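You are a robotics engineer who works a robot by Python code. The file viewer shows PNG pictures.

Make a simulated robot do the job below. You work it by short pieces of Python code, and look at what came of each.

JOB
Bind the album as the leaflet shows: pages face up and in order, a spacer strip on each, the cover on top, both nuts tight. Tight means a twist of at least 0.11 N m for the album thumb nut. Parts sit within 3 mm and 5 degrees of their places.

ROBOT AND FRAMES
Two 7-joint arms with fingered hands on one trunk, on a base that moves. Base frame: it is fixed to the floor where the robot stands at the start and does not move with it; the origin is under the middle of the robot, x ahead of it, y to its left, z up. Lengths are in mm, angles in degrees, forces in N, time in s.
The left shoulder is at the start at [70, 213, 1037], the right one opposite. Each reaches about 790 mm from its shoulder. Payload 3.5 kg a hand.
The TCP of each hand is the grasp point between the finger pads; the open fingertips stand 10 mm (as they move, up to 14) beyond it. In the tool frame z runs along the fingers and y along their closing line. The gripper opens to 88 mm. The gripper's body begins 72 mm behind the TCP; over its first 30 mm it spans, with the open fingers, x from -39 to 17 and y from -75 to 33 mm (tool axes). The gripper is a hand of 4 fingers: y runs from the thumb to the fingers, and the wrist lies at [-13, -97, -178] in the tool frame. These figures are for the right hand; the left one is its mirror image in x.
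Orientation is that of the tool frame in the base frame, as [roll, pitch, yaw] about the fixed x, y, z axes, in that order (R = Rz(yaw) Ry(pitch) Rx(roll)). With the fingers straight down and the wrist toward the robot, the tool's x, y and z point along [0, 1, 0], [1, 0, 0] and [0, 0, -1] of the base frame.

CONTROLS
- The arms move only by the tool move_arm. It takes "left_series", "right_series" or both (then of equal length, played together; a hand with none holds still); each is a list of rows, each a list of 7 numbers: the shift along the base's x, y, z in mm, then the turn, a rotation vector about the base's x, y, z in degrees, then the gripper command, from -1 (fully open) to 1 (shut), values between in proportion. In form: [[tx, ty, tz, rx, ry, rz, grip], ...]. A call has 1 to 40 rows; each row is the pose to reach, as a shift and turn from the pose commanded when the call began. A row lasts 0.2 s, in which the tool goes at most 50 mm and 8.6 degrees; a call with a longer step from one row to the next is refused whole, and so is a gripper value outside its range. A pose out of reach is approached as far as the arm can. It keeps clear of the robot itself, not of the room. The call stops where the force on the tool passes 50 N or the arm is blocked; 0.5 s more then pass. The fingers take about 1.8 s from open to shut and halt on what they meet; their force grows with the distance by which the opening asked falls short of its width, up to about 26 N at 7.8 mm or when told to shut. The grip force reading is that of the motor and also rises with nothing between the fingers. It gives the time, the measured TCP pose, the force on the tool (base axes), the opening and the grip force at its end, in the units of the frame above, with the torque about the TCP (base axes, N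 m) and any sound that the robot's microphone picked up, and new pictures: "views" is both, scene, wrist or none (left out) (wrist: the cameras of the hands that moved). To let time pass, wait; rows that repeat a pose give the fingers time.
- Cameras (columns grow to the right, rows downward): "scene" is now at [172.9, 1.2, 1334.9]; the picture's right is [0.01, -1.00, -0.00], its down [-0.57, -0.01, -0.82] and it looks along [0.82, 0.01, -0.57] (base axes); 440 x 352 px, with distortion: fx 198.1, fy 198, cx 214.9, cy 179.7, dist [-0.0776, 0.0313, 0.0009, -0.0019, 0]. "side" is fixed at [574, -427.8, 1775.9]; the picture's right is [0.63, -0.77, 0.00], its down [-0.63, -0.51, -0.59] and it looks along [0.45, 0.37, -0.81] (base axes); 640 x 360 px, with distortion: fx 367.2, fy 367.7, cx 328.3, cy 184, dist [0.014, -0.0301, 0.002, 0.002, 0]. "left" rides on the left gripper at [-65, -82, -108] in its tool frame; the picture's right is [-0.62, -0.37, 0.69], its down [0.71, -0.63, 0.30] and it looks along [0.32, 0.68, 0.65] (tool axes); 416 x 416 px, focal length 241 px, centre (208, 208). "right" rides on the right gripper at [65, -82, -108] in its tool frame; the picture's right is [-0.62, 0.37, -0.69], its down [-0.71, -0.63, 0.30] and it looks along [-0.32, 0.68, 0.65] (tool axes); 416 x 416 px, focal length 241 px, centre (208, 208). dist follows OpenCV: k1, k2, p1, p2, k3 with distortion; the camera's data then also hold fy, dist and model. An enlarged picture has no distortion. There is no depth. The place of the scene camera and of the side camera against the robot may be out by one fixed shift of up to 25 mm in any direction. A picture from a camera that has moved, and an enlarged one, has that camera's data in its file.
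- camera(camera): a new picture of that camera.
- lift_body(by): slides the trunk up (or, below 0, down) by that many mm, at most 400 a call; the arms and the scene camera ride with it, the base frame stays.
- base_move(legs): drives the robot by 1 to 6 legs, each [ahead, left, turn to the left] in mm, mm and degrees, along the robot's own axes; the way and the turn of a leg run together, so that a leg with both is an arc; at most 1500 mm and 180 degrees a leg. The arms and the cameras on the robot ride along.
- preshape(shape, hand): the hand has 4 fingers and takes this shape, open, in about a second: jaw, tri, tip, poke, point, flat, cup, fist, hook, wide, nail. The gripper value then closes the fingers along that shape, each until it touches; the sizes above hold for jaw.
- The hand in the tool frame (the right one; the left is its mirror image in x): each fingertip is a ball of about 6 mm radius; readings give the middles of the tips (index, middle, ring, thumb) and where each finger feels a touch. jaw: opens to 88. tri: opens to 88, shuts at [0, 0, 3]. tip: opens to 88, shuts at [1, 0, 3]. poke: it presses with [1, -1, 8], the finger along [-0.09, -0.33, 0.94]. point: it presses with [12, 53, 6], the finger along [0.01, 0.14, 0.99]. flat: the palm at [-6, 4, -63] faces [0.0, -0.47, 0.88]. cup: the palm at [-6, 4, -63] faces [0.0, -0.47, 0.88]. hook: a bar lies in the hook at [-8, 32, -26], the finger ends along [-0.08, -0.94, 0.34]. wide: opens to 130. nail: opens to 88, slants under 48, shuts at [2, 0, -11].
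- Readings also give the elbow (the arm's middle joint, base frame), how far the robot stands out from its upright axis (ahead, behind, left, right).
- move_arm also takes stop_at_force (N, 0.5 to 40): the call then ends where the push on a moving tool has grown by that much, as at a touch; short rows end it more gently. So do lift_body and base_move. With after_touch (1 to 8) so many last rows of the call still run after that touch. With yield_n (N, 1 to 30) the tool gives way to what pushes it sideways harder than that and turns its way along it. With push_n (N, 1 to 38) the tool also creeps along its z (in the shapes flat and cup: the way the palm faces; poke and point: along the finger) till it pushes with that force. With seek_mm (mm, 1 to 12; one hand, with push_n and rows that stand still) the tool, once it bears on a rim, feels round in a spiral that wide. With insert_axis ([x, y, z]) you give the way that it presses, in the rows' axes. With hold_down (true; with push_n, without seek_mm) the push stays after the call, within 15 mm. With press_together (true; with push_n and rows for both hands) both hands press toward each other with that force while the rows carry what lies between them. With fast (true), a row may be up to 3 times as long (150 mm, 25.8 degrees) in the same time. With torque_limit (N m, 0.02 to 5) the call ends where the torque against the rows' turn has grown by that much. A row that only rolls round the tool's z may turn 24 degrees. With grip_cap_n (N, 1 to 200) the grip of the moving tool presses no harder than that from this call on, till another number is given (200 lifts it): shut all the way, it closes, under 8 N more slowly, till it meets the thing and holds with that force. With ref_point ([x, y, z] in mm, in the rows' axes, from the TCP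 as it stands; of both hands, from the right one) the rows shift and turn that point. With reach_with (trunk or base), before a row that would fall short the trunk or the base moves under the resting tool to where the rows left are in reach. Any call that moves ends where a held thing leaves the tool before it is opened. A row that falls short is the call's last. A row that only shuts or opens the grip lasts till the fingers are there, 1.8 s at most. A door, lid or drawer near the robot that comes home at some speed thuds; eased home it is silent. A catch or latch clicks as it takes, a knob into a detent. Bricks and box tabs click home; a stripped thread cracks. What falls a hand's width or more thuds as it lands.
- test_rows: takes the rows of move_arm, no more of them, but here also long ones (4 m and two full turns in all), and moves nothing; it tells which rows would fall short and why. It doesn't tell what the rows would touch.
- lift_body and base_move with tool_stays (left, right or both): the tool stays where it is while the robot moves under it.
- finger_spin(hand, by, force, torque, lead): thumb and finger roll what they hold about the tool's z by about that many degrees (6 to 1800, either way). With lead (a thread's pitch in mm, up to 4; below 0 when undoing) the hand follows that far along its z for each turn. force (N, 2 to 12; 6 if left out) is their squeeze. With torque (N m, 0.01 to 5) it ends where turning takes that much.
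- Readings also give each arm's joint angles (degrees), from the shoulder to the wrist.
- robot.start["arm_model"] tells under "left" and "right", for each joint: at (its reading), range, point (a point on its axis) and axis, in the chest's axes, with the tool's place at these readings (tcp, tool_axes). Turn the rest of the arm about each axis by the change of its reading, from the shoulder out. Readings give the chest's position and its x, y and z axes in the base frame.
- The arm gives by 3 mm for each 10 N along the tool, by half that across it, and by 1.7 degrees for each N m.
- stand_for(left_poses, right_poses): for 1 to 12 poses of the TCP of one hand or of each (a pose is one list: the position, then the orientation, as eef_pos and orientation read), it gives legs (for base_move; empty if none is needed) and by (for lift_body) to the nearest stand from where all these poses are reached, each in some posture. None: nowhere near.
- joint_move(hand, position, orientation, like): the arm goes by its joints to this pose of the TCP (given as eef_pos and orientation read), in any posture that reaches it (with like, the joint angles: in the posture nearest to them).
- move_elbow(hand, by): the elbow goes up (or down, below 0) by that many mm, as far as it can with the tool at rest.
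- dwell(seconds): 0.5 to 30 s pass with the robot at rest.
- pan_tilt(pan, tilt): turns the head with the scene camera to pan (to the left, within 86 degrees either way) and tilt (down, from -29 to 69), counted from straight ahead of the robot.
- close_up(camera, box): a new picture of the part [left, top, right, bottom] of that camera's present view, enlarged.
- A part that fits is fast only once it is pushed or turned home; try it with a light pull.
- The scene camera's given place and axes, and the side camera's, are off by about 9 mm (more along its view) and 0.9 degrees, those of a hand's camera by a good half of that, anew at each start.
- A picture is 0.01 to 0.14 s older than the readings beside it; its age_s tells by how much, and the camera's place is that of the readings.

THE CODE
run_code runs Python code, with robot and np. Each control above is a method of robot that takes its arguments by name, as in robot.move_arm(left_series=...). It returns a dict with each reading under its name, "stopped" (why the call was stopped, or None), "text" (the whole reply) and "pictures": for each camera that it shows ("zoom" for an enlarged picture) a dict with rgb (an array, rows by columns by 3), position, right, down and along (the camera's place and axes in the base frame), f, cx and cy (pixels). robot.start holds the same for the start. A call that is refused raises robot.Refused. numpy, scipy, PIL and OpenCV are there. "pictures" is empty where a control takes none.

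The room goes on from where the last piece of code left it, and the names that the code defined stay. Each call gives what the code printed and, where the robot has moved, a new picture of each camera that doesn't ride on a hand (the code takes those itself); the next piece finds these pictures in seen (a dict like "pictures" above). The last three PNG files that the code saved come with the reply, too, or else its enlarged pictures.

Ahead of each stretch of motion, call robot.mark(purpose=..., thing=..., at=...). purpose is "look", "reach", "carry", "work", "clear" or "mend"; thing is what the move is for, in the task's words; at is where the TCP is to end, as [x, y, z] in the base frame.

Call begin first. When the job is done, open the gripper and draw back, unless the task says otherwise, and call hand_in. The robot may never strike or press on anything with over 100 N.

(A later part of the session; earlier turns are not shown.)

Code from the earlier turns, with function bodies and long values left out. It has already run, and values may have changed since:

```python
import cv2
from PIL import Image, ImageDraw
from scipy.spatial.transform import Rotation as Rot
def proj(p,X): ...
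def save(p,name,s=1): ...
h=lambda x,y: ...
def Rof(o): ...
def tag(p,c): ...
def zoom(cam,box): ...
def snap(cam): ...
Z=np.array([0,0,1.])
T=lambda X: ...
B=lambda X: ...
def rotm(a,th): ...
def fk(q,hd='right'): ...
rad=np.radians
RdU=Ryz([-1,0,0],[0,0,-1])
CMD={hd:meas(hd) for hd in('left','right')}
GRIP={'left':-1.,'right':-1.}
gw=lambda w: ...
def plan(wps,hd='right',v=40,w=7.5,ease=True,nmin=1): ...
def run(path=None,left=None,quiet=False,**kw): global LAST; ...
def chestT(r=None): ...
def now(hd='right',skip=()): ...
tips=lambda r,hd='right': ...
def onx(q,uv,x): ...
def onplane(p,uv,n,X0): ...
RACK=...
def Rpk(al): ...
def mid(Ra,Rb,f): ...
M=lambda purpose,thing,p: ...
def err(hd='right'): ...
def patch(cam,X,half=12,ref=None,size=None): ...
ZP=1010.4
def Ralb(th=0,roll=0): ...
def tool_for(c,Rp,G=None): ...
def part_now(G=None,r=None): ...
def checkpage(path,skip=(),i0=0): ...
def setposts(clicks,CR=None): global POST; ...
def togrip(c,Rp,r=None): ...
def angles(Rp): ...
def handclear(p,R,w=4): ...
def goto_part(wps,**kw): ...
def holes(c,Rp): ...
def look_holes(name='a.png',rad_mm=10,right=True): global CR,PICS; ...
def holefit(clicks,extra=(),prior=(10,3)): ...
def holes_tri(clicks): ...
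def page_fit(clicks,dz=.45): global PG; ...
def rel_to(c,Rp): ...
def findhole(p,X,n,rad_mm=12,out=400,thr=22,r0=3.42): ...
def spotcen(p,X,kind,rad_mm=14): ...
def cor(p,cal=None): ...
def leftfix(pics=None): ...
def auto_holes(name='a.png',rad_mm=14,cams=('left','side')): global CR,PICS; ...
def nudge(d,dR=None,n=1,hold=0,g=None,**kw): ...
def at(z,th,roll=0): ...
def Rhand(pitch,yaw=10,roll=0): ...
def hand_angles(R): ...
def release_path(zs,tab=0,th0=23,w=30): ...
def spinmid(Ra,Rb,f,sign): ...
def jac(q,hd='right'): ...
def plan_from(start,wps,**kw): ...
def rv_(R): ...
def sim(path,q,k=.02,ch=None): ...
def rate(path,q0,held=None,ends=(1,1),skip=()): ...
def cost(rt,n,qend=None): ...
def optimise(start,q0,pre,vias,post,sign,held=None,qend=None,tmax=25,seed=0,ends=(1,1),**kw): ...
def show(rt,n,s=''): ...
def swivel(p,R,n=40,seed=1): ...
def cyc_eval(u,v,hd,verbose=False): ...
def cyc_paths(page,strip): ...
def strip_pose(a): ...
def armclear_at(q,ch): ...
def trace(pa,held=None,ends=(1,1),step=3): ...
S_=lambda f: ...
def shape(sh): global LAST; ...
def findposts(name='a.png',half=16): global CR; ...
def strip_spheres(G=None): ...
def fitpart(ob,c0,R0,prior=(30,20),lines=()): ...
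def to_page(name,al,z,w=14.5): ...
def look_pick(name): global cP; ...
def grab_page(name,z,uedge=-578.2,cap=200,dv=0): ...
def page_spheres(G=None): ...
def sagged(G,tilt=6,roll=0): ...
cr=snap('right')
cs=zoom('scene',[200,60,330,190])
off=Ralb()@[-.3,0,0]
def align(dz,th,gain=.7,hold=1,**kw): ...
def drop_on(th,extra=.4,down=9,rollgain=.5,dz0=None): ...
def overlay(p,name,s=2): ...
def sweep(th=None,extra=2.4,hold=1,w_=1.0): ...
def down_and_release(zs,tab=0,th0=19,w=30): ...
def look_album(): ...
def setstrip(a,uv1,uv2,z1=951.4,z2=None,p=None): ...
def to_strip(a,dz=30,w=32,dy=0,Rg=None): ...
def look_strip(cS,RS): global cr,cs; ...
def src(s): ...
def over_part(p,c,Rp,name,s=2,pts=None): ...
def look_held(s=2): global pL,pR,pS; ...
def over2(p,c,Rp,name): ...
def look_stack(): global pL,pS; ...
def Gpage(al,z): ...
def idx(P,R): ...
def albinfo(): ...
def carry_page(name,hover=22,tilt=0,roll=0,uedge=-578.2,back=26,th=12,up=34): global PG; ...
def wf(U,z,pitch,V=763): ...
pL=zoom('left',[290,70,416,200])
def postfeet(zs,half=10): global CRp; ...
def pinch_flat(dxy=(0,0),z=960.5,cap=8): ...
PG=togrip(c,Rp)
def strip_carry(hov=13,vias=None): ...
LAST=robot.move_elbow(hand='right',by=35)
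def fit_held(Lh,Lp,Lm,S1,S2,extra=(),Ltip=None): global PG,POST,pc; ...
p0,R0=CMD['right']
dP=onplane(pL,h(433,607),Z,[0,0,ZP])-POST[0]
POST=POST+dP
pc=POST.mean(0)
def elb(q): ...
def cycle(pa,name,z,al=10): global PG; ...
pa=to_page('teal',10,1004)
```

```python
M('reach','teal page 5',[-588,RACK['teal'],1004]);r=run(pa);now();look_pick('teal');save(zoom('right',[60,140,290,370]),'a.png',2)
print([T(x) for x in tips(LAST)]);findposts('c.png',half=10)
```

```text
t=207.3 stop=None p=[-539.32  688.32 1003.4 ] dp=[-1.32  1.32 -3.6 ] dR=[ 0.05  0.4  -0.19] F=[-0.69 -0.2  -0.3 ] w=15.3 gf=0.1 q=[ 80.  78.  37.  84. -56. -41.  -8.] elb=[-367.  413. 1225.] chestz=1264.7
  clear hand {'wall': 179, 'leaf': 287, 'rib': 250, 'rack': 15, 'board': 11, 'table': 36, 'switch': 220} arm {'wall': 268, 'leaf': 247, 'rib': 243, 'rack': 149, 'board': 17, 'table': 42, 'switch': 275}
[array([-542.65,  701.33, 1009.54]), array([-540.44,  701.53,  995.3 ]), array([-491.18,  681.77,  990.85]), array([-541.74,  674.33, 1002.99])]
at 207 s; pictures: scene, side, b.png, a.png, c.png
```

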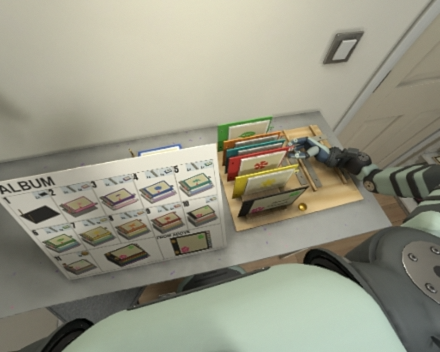

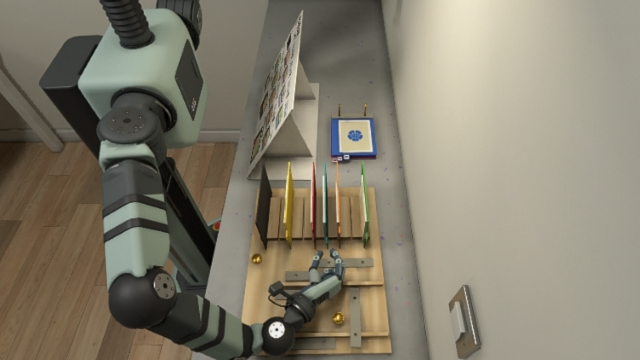

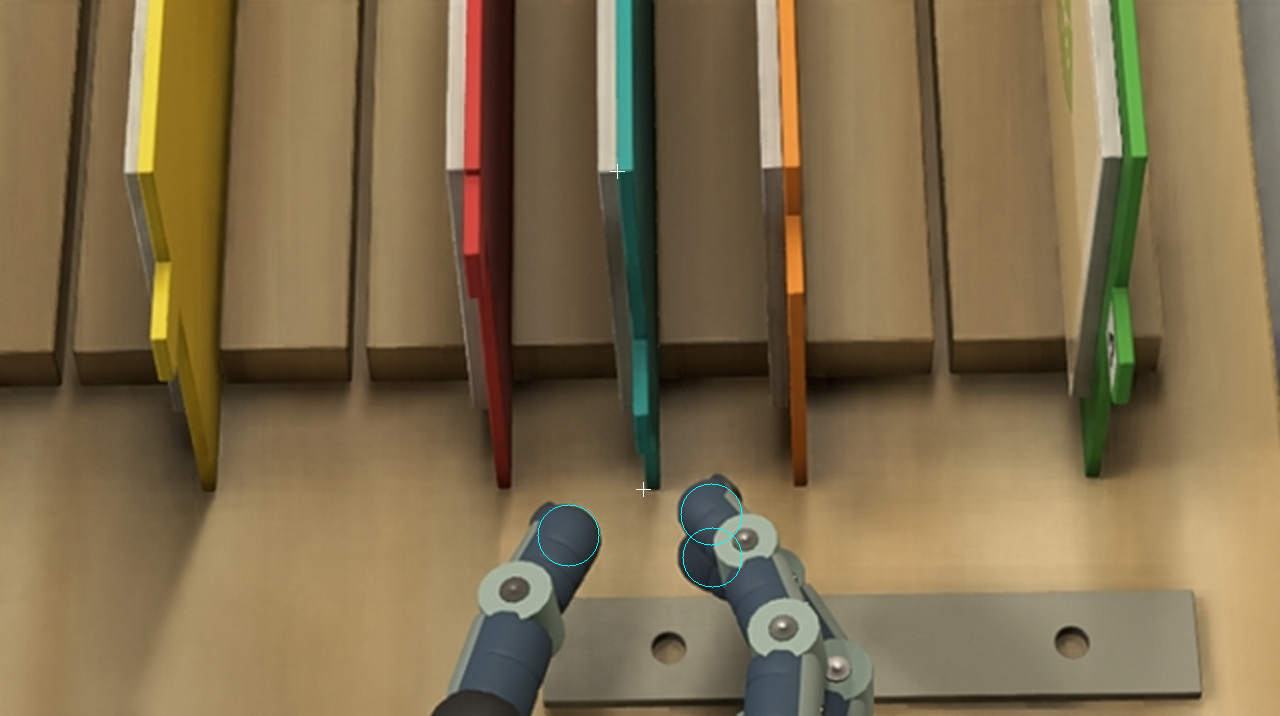

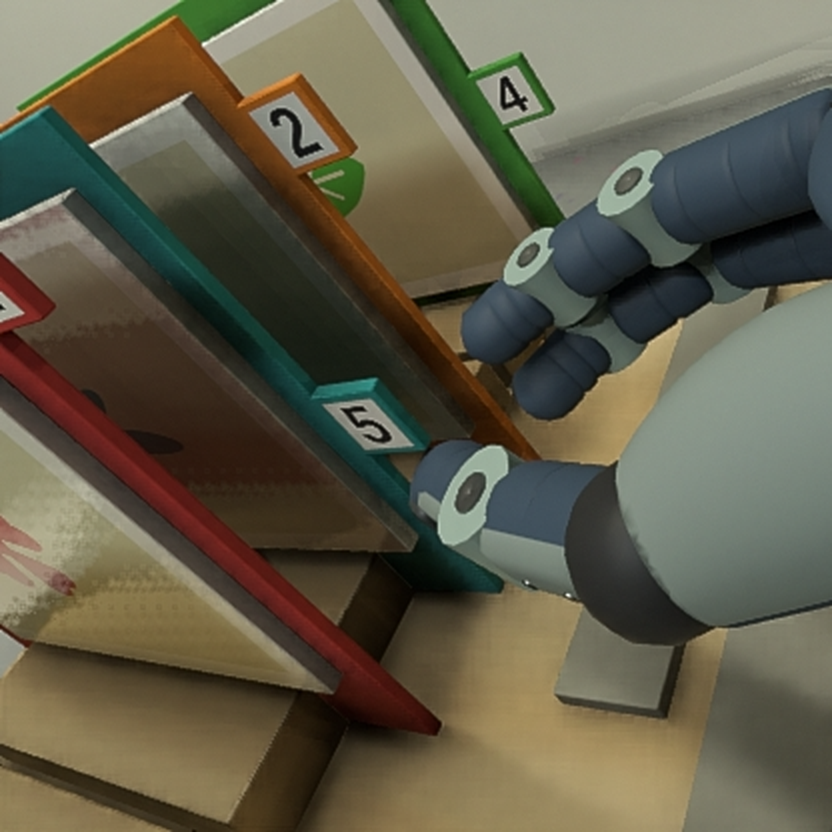

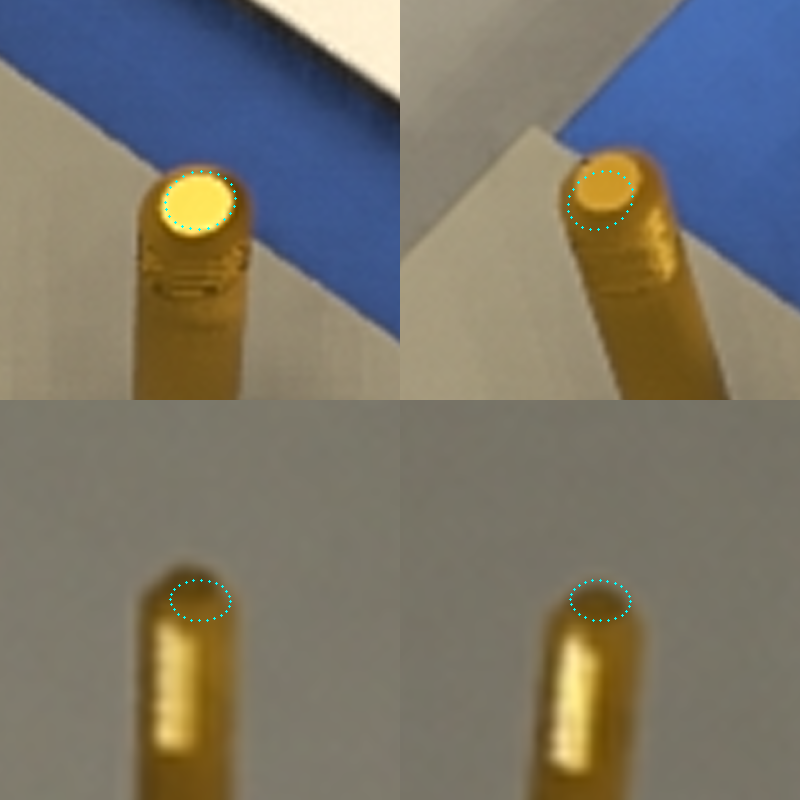

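```python
setposts([(197,204),(207,182)]);pc=POST.mean(0)
def grab_page(name,z,uedge=-578.2,cap=20,dv=0,w=11,lean=-3.7):
    e=err();v=RACK[name]+dv+lean*(z-947.6)/130
    pa=plan([(np.array([-560,v+.2,z])-e,None,gw(w+1.5)),(np.array([-575,v+.2,z])-e,None,gw(w)),(np.array([uedge-10.5,v+.4,z])-e,None,gw(w))],v=13)
    run(pa);r=run([CMD['right']+(1.0,)],grip_cap_n=cap);print(r['right_fingertips']);return r
r=grab_page('teal',1004.5);look_pick('teal');save(zoom('right',[60,140,290,370]),'a.png',2)
pa=carry_page('teal')
```

```text
[[-1028.01   731.69  1010.4 ]
 [-1027.79   812.03  1010.4 ]] 80.33664075364595
t=208.9 stop=None p=[-586.93  688.22 1006.1 ] dp=[ 0.45  2.46 -2.  ] dR=[ 0.05  0.4  -0.19] F=[ 0.41 -0.6   0.3 ] w=12.9 gf=0.0 q=[ 81.  79.  39.  95. -46. -36. -19.] elb=[-368.  409. 1233.] chestz=1268.3
t=210.3 stop=None p=[-586.65  688.25 1005.7 ] dp=[ 0.73  2.49 -2.4 ] dR=[ 0.05  0.4  -0.19] F=[-1.2  -0.95  0.  ] w=1.0 gf=20.3 q=[ 81.  79.  39.  94. -46. -36. -19.] elb=[-368.  409. 1233.] chestz=1268.3
   left_mean force [0.09, 0.03, 0.1]
   right_mean force [0.13, -0.12, 0.3]
   right_touch [[8.1, 1.9, 2.9], [-4.4, 2.1, 3.2], None, [1.8, -4.7, 2.3]]
[[7.8, 5.1, 3.6], [-5.5, 5.7, 2.9], [-20.9, -6.3, -50.9], [1.5, -8.0, 2.2]]
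 25 rows; margin 19.0 err 0 step 16 {'wall': 38, 'leaf': 95, 'rib': 64, 'rack': 16, 'board': 90, 'table': 88, 'switch': 167} end q [ 94.  30.  80.  83.  50. -33.  57.]
  test: every row is in reach
at 210 s; pictures: scene, side, b.png, a.png
```

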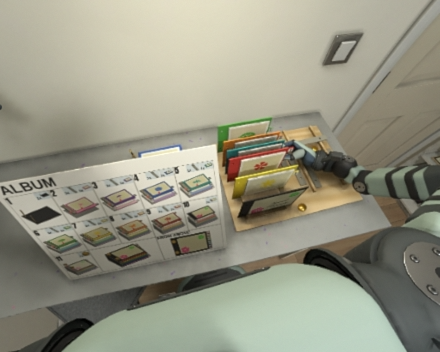

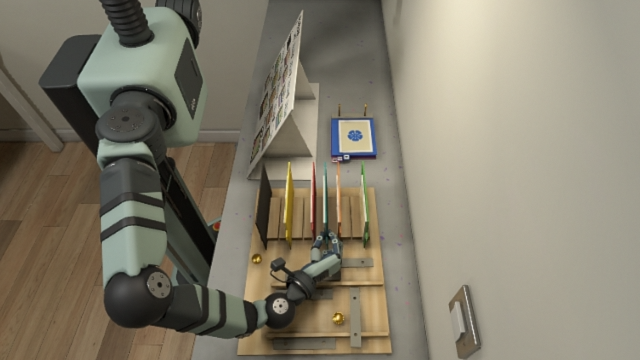

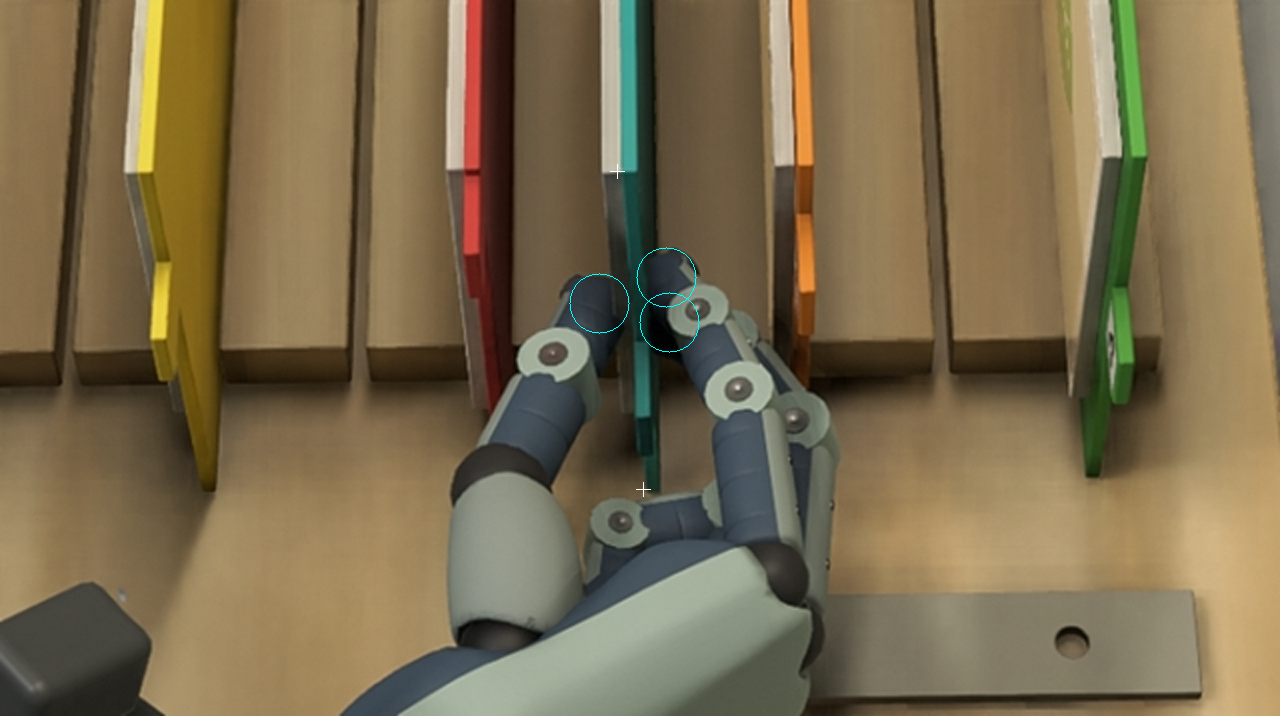

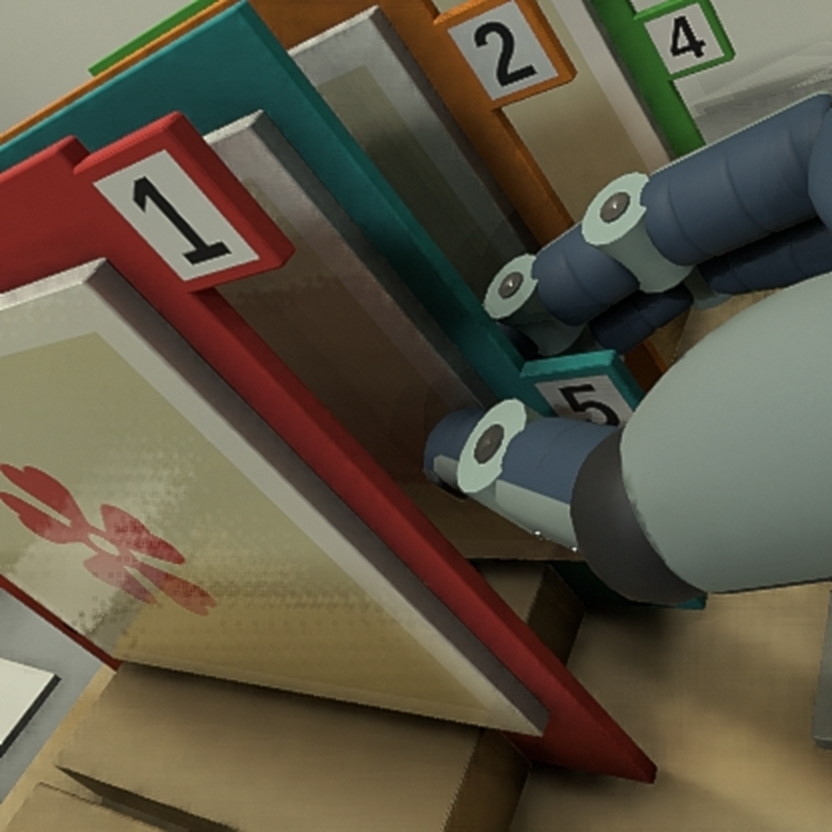

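```python
M('carry','teal page 5',tool_for(np.r_[pc[:2],966],Ralb(19))[0]);r=run(pa);now()
cl=auto_holes(rad_mm=20);save(zoom('left',[290,70,416,200]),'b.png',2)
```

```text
t=216.6 stop=None p=[-879.25  768.81 1061.9 ] dp=[ 1.26  4.25 -1.12] dR=[ 0.29 -0.12 -0.53] F=[ 0.32  0.38 -1.6 ] w=2.2 gf=20.1 q=[ 93.  30.  82.  83.  52. -31.  56.] elb=[-538.  603. 1277.] chestz=1267.9
   right_touch [[8.8, 3.4, 3.6], [-9.6, 2.4, 2.7], None, [-1.3, -5.6, 2.2]]
  clear hand {'wall': 40, 'leaf': 129, 'rib': 98, 'rack': 27, 'board': 88, 'table': 92, 'switch': 318} arm {'wall': 85, 'leaf': 119, 'rib': 140, 'rack': 75, 'board': 188, 'table': 213, 'switch': 252}
 scores [14.9, 16.0, 5.8, 6.5]
at 217 s; pictures: scene, side, a.png, b.png
```

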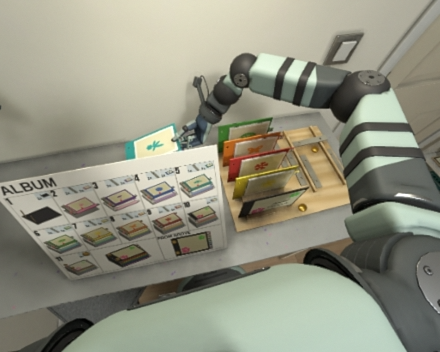

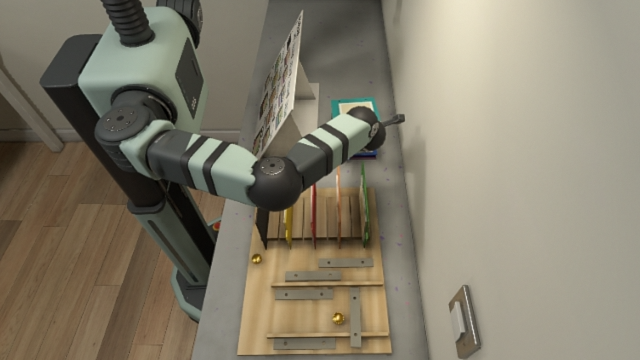

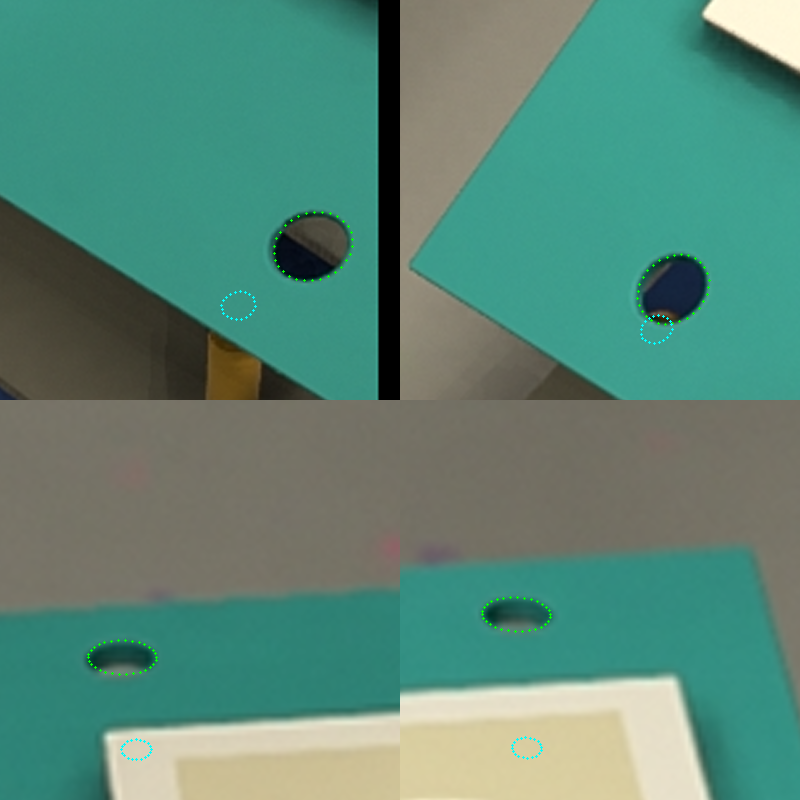

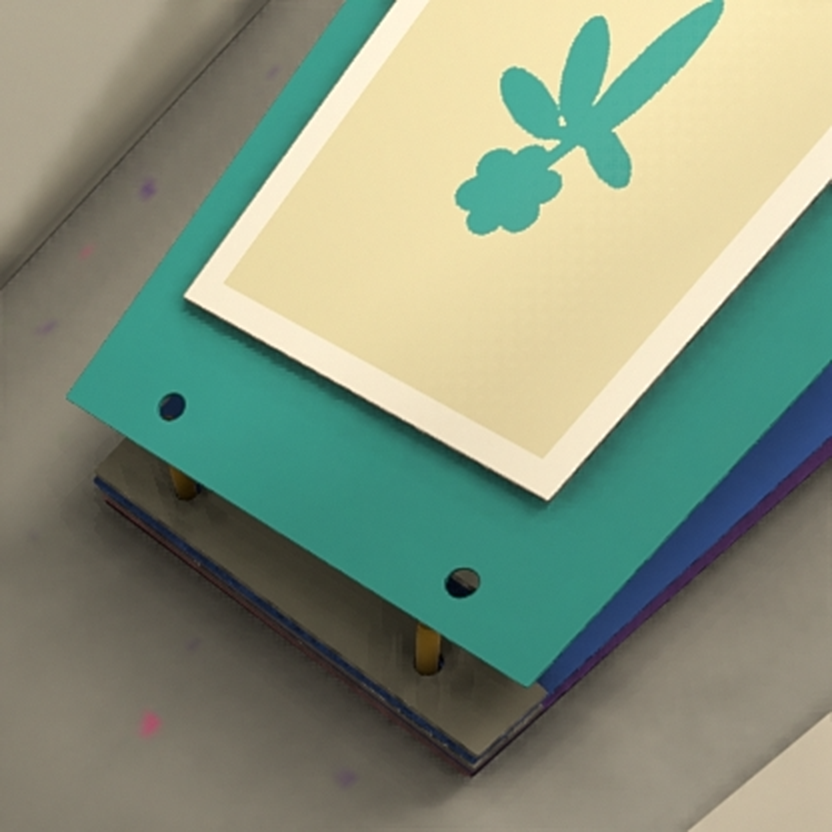

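```python
c,Rp=page_fit(cl)
def centre(dz=7,th=12,gain=.85):
    c,Rp=part_now();e=Rot.from_matrix(Ralb().T@Rp).as_euler('xyz',degrees=True)
    w=rel_to(pc+off+[0,0,dz],rotm(Z,rad(e[2]*(1-gain)))@Ralb(th,e[0]*(1-gain)));pa=plan([w],v=5,w=2,ease=False);print(' shift',w[0]-CMD['right'][0],'turn',np.degrees(rv_(w[1]@CMD['right'][1].T)),'rack',handclear(w[0]+err(),w[1])['rack'].round())
    return run(pa+[pa[-1]])
r=centre(7,13);cl=auto_holes(rad_mm=14);c,Rp=page_fit(cl)
```

```text
d=79.8 roll 0.4 tilt 13.7 yaw 3.2 holes-posts [[4.7, -3.9, 15.3], [0.1, -4.6, 15.9]] moved in grip [  1.  -10.1  -5.1] tcp in page [150.4  -6.6   0.5]
 shift [ -2.43  -2.69 -10.19] turn [-0.38  0.65 -2.84] rack 20.0
t=217.7 stop=None p=[-881.7   763.43 1048.4 ] dp=[ 1.24  1.56 -4.42] dR=[ 0.2  -0.34  0.09] F=[ 0.16 -0.27  0.3 ] w=1.4 gf=19.8 q=[ 91.  32.  83.  86.  50. -28.  59.] elb=[-528.  600. 1266.] chestz=1267.9
   right_touch [[8.5, 3.1, 2.1], [-8.9, 2.6, 3.1], None, [0.3, -4.0, 1.9]]
 scores [21.3, 17.8, 6.2, 6.6]
 d=80.2 roll -1.6 tilt 12.8 yaw 0.3 holes-posts [[-0.7, -0.7, 4.9], [-0.7, -0.9, 2.7]] moved in grip [-0.4  3.5  0.6] tcp in page [150.8  -8.1   0.5]
at 218 s; pictures: scene, side, a.png
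```

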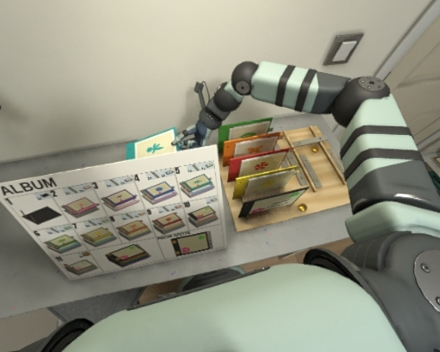

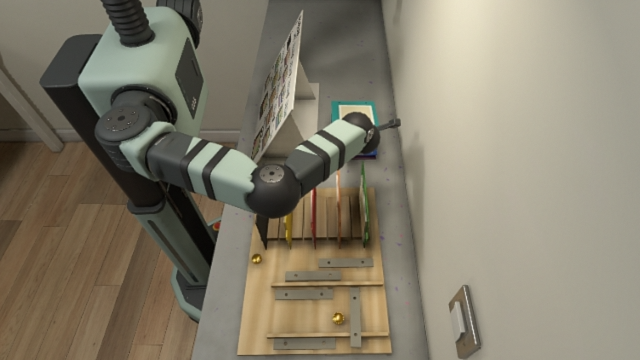

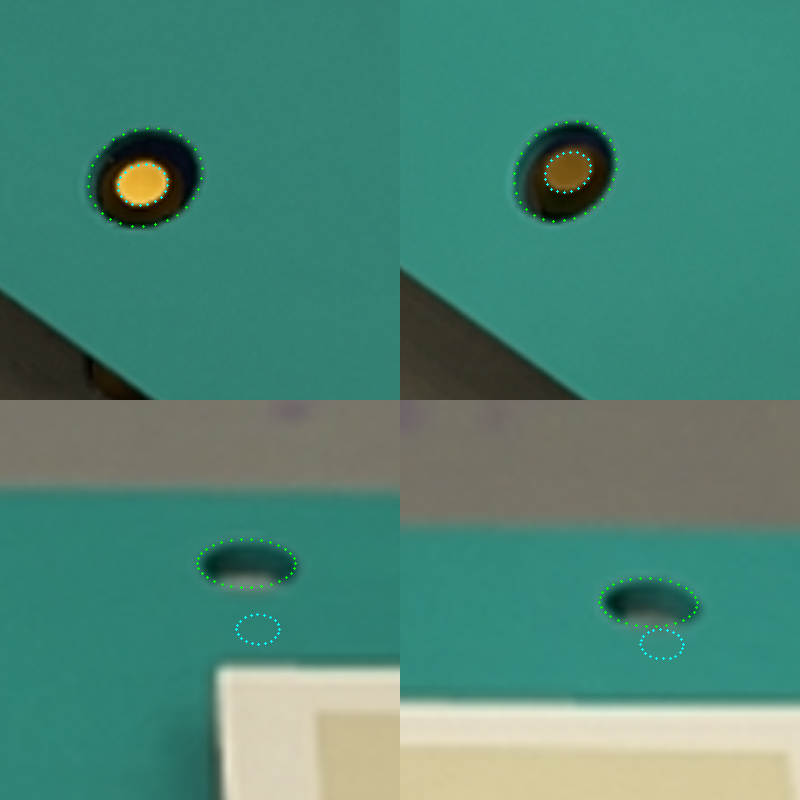

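```python
def thread_down(z=-18,th1=16):
    c,Rp=part_now();e=Rot.from_matrix(Ralb().T@Rp).as_euler('xyz',degrees=True);t0=-e[1];z0=c[2]-ZP
    ws=[at(ZP+z0-d,t0+(th1-t0)*f,e[0]*.6*(1-f)) for d,f in((2.5,.05),(6,.15),(11,.4),((11+z0-z)/2,.7),(z0-z,1))]
    pa=[w+(GRIP['right'],) for w in ws];print([round(handclear(p+err(),R)['rack']) for p,R,g in pa]);r=run(pa);now();look_stack()
thread_down()
```

```text
[16, 14, 14, 14, 14]
t=219.2 stop=None p=[-884.58  763.89 1035.9 ] dp=[ 0.06  2.08 -2.96] dR=[-0.12 -0.15 -0.28] F=[-1.33  0.6  -1.7 ] w=1.5 gf=19.6 q=[ 91.  31.  81.  86.  51. -25.  59.] elb=[-533.  604. 1270.] chestz=1267.9
   right_touch [[8.1, 1.9, 3.1], [-9.9, 1.7, 3.2], None, [-0.5, -3.3, 2.0]]
  clear hand {'wall': 50, 'leaf': 123, 'rib': 87, 'rack': 17, 'board': 73, 'table': 71, 'switch': 331} arm {'wall': 99, 'leaf': 107, 'rib': 122, 'rack': 59, 'board': 172, 'table': 197, 'switch': 254}
at 219 s; pictures: scene, side, a.png, b.png
```

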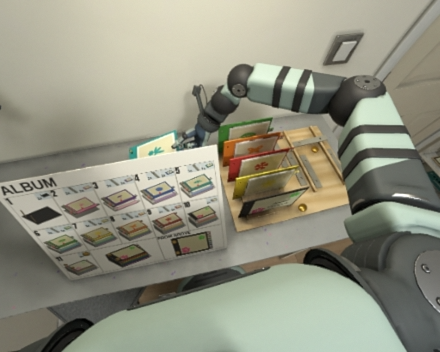

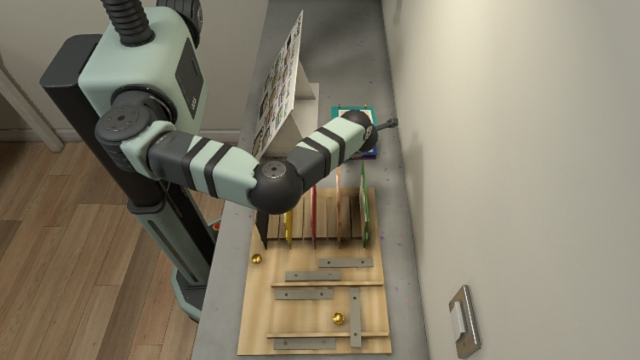

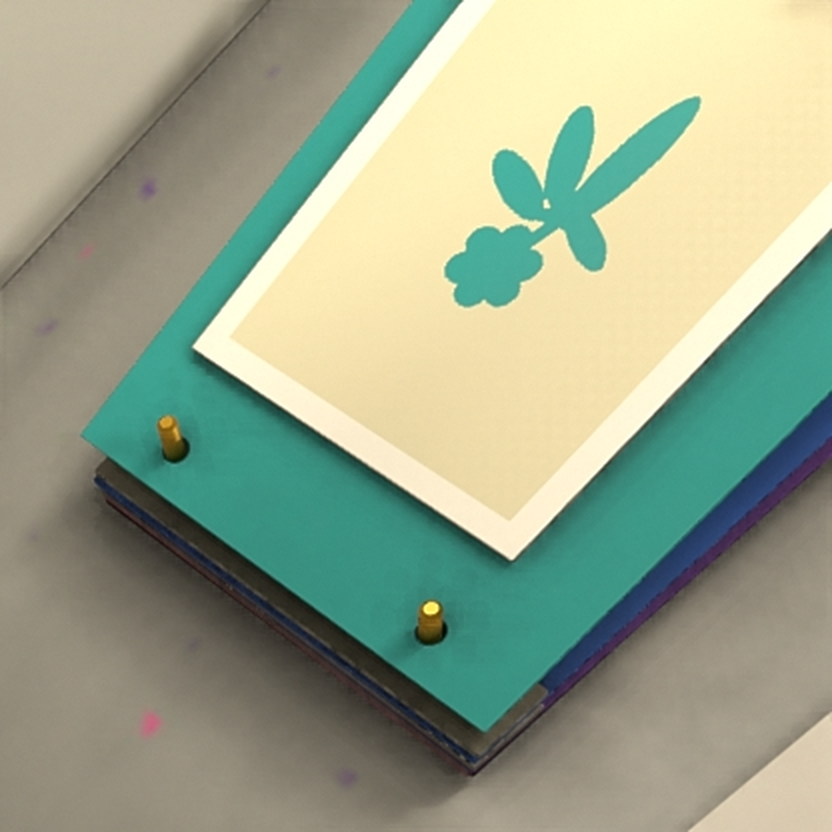

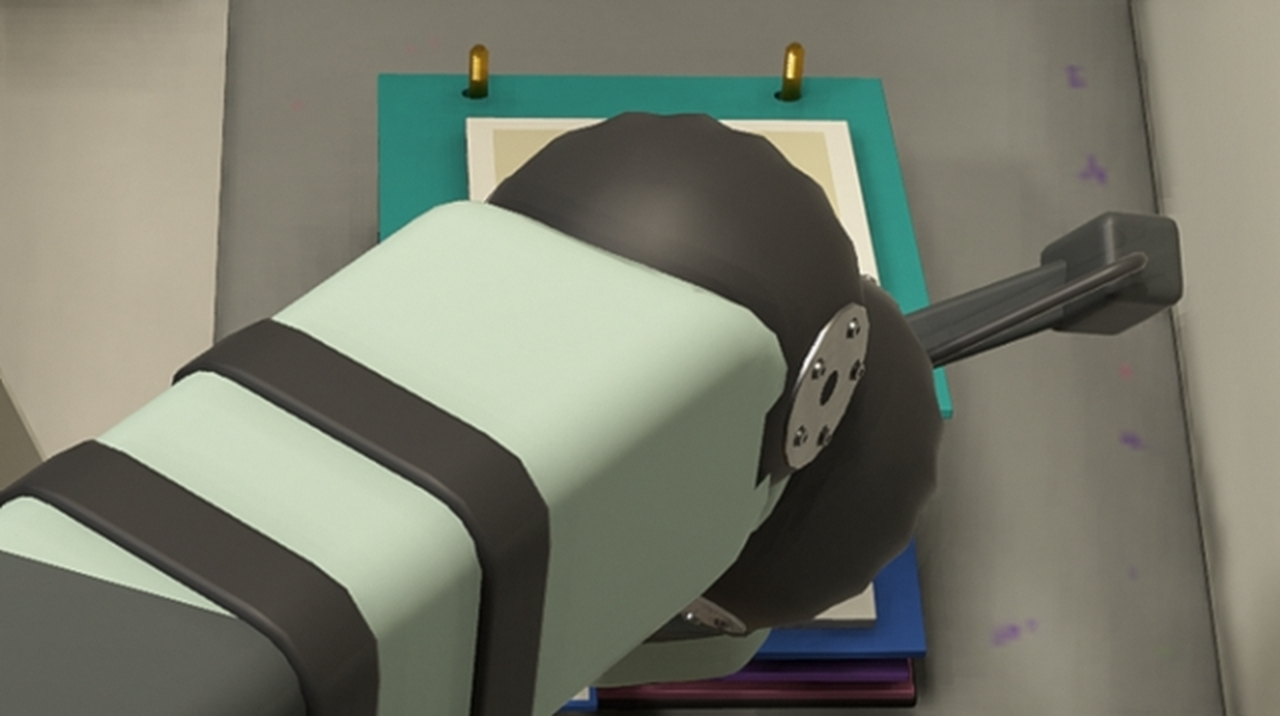

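```python
p1,p2=down_and_release(960.3,tab=14,th0=19)
```

```text
hand 17.86040501705208 7.223651872192455 -1.1971471908257958
F0 [145.73  -8.08 996.03]
 16 rows; margin 18.0 err 0 step 3 {'wall': 50, 'leaf': 69, 'rib': 76, 'rack': 12, 'board': 43, 'table': 30, 'switch': 255} end q [105.  16.  69.  84.  66. -20.  65.]
  test: every row is in reach
[17, 16, 14, 12, 12, 17, 26, 33, 39, 35, 28, 23, 24, 25, 26, 26]
at 219 s; pictures: scene, side
```

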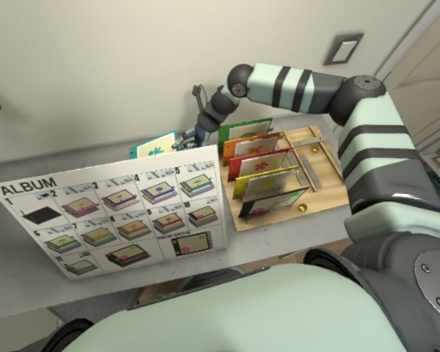

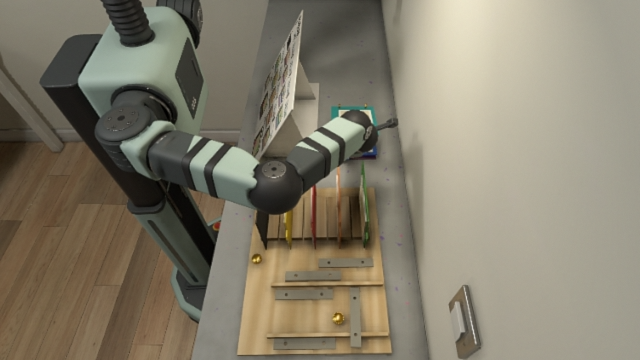

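```python
r=run(p1);M('clear','teal page 5',p2[-1][0]);r=run(p2);look_stack()
cB=zoom('side',[225,250,405,358]);save(cB,'c.png',2)
```

```text
t=221.5 stop=None p=[-886.41  762.82 1017.1 ] dp=[-0.54  1.53 -2.79] dR=[ 0.02  0.17 -0.2 ] F=[ 0.15 -0.13  0.1 ] w=31.4 gf=0.1 q=[ 91.  28.  79.  85.  51. -23.  59.] elb=[-545.  606. 1270.] chestz=1267.9
t=224.1 stop=None p=[-851.23  760.45 1023.4 ] dp=[ 1.09  0.8  -2.05] dR=[ 0.11 -0.09  0.14] F=[0.16 0.65 0.  ] w=31.6 gf=0.1 q=[103.  17.  72.  84.  69. -18.  63.] elb=[-597.  618. 1325.] chestz=1267.6
at 224 s; pictures: scene, side, a.png, b.png, c.png
```

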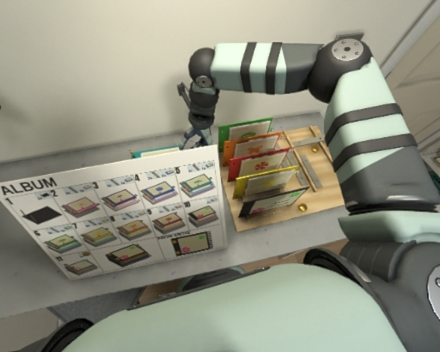

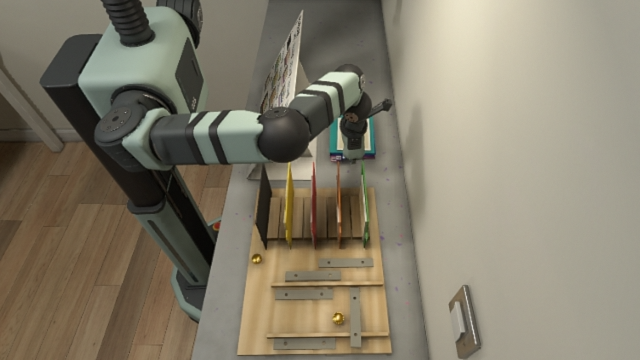

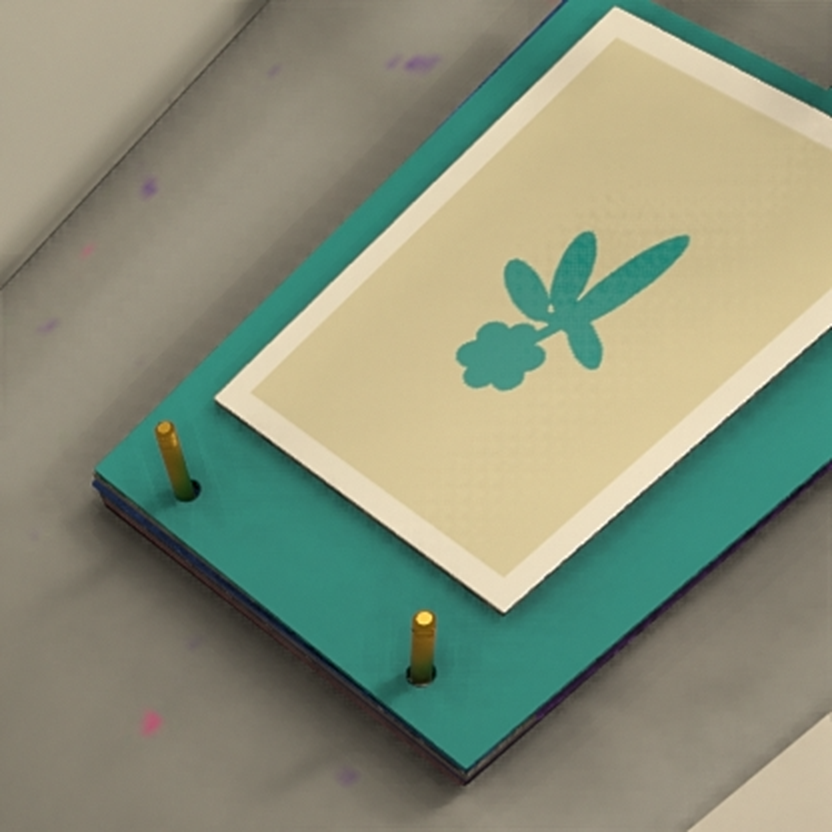

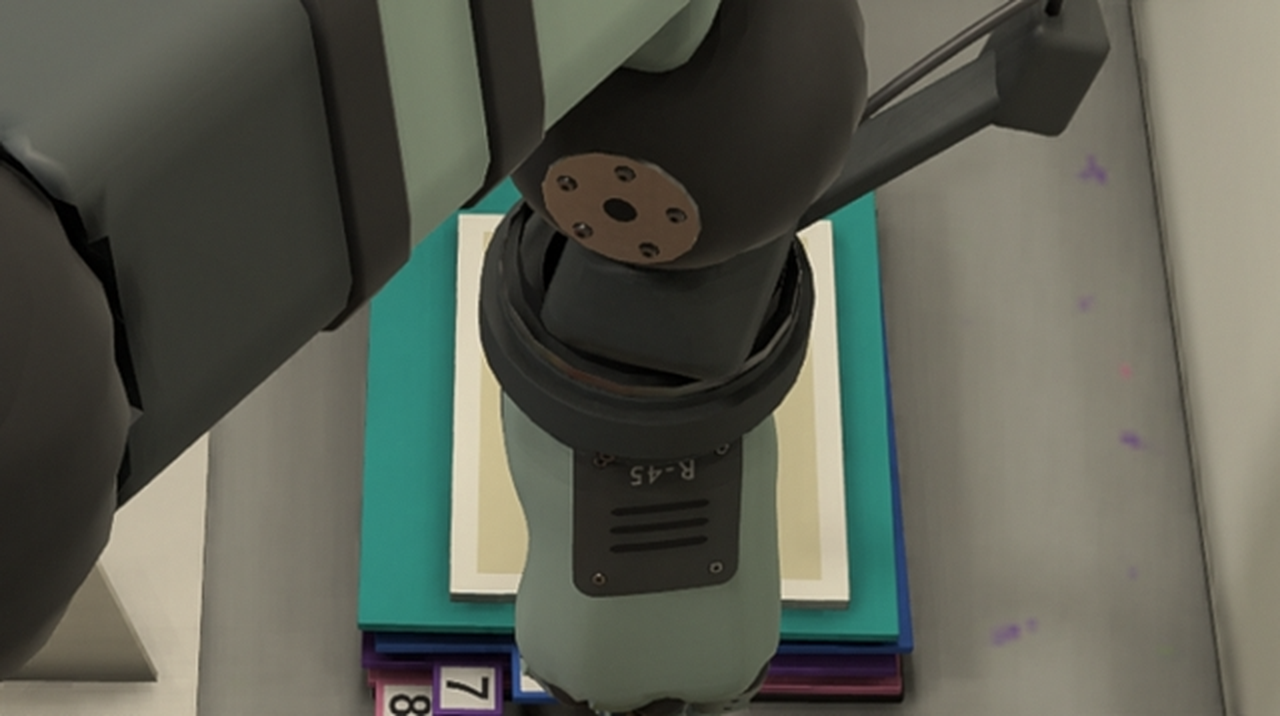

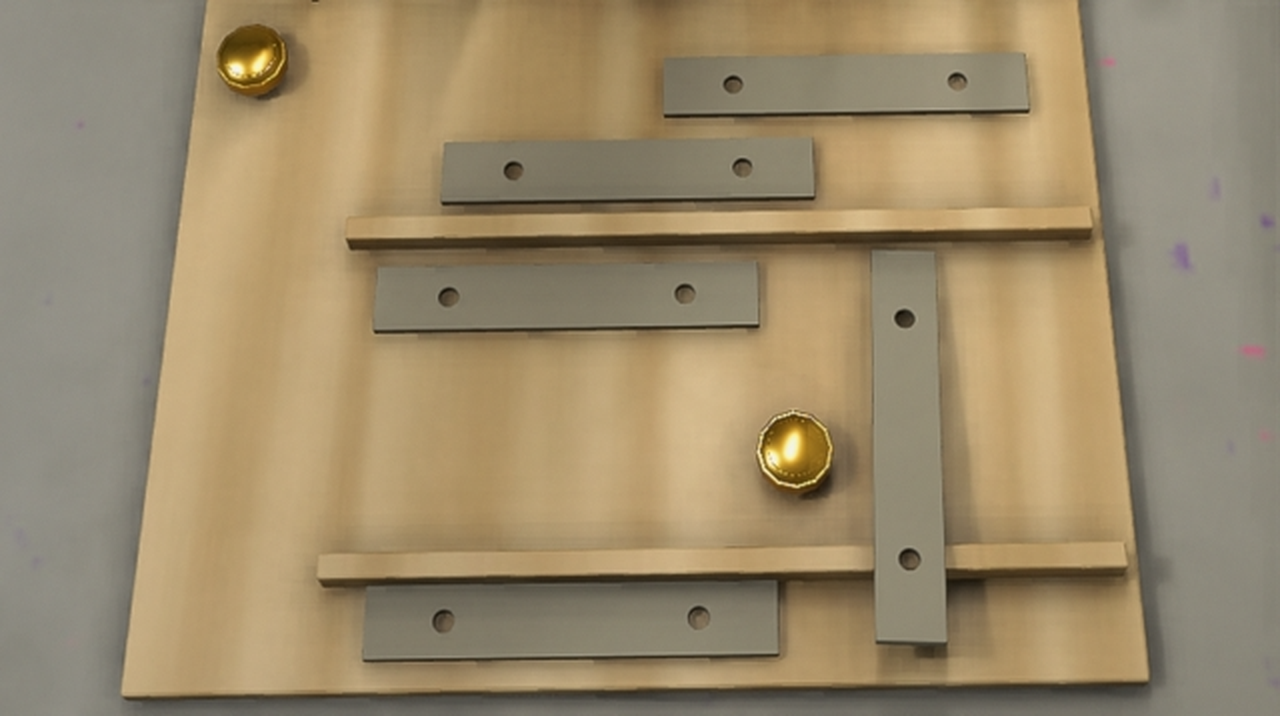

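```python
POST=np.array([onplane(pL,h(424,618),Z,[0,0,ZP]),onplane(pL,h(164,428),Z,[0,0,ZP])]);pc=POST.mean(0);albinfo()
for uv,z in(((560,245),948.4),((560,230),960.4),((560,215),960.4),((560,263),951.4),((560,200),951.4),((560,580),948.4),((560,565),960.4),((560,550),960.4),((560,584),951.4)): print(uv,onplane(cB,h(*uv),Z,[0,0,z]))
def rzoom(box=[60,140,290,370]):
    p=dict(robot.close_up(camera='right',box=[float(b) for b in box])['pictures']['zoom']);R=Rof(LAST['right_orientation'])
    p['position']=np.array(LAST['right_eef_pos'])+R@MOUNT;return tag(p,'right')
MOUNT=np.array([65,-82,-108.])
cS,RS=strip_pose('D');Rg=RS@RdU;wD=68
p0,R0=CMD['right'];g=gw(wD);g0=GRIP['right'];tD=cS+[-11+wD/2+6+.5,0,0]
S_=lambda f:spinmid(R0,Rg,f,-1)
ws=[(p0+[-4,0,70],S_(.03),g0),([-803,762,1128],S_(.2),g0),([-660,750,1128],S_(.55),g),([-515,(cS[1]+760)/2,1100],S_(.85),g),(tD+[0,0,55],Rg,g),(tD+[0,0,27],Rg,g)]
pa=plan(ws,v=44,w=8);trace(pa)
```

```text
yaw -1.0 shift [-40.08  -4.8 ] 40.4 [[-1030.88   731.3   1010.4 ]
 [-1029.49   811.38  1010.4 ]]
(560, 245) [-484.47  632.57  948.4 ]
(560, 230) [-485.26  633.27  960.4 ]
(560, 215) [-490.56  633.12  960.4 ]
(560, 263) [-477.02  632.97  951.4 ]
(560, 200) [-499.43  632.31  951.4 ]
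(560, 580) [-374.77  635.85  948.4 ]
(560, 565) [-376.39  636.52  960.4 ]
(560, 550) [-380.91  636.39  960.4 ]
(560, 584) [-372.85  636.08  951.4 ]
 26 rows; margin 8.0 err 0 step 15 {'wall': 68, 'leaf': 97, 'rib': 103, 'rack': 15, 'board': 20, 'table': 45, 'switch': 144} end q [ 136.   70.   14.   85.   48.  -53. -163.]
    [-855.  760. 1051.] [107.  17.  73.  84.  71. -21.  62.]
    [-839.  761. 1118.] [116.  20.  72.  87.  72. -25.  46.]
    [-788.  762. 1128.] [120.  30.  68.  93.  66. -23.  22.]
    [-737.  759. 1128.] [123.  39.  63.  97.  60. -23.  -5.]
    [-681.  753. 1128.] [127.  48.  57.  98.  55. -26. -34.]
    [-622.  742. 1126.] [131.  56.  50.  96.  52. -34. -64.]
    [-558.  718. 1113.] [137.  62.  41.  93.  53. -43. -97.]
    [-486.  678. 1083.] [ 144.   67.   26.   89.   58.  -51. -135.]
    [-436.  636.  994.] [ 139.   70.   13.   85.   52.  -53. -164.]
  test: every row is in reach
at 224 s; pictures: scene, side
```

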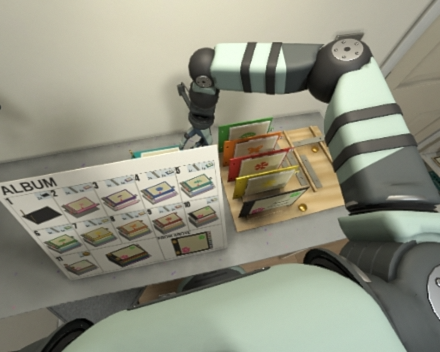

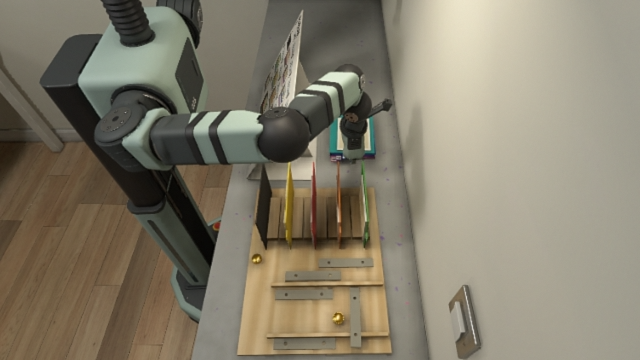

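```python
M('reach','spacer strip',tD+[0,0,9]);r=run(pa,grip_cap_n=200);now()
def look_gap(cS,RS,us=(-484.8,),vs=None):
    global cr,cs
    cr=rzoom([60,110,320,370]);cs=patch('scene',cS,ref=snap('scene'))
    for p,name in((cr,'a.png'),(cs,'b.png')):
        im=cv2.resize(np.array(p['rgb']),None,fx=2,fy=2,interpolation=cv2.INTER_CUBIC);q=cor(p)
        def mk(X,col): uv=(proj(q,B(X))[0]+.5)*2-.5;cv2.drawMarker(im,(int(uv[0]),int(uv[1])),col,cv2.MARKER_CROSS,10,1)
        for X in[(0,-40,0),(0,40,0),(11,64,0),(11,-64,0),(-11,64,0),(-11,-64,0)]: mk(cS+RS@X,(0,255,255))
        for u in us:
            for v in np.arange(570,700,15): mk([u,v,960.4],(255,0,255))
        for X in tips(LAST)[[0,1,3]]:
            uv=(proj(q,X)[0]+.5)*2-.5;cv2.circle(im,(int(uv[0]),int(uv[1])),int(12*q['f']/((X-q['position'])@q['along'])),(255,255,0),1)
        Image.fromarray(im).save(name)
    print([T(x) for x in tips(LAST)])
look_gap(cS,RS)
```

```text
t=230.4 stop=None p=[-437.    636.82  974.8 ] dp=[-0.79  1.3  -3.6 ] dR=[-0.2   0.4  -0.22] F=[-0.7  -0.06 -0.1 ] w=65.8 gf=0.1 q=[ 138.   68.    8.   86.   41.  -54. -158.] elb=[-383.  435. 1334.] chestz=1269.4
  clear hand {'wall': 209, 'leaf': 335, 'rib': 312, 'rack': 77, 'board': 3, 'table': 28, 'switch': 192} arm {'wall': 207, 'leaf': 248, 'rib': 244, 'rack': 193, 'board': 148, 'table': 173, 'switch': 190}
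[array([-477.65,  629.15,  972.11]), array([-476.29,  643.45,  972.85]), array([-430.9 ,  657.76, 1021.09]), array([-397.12,  636.47,  972.22])]
at 230 s; pictures: scene, side, a.png, b.png
```

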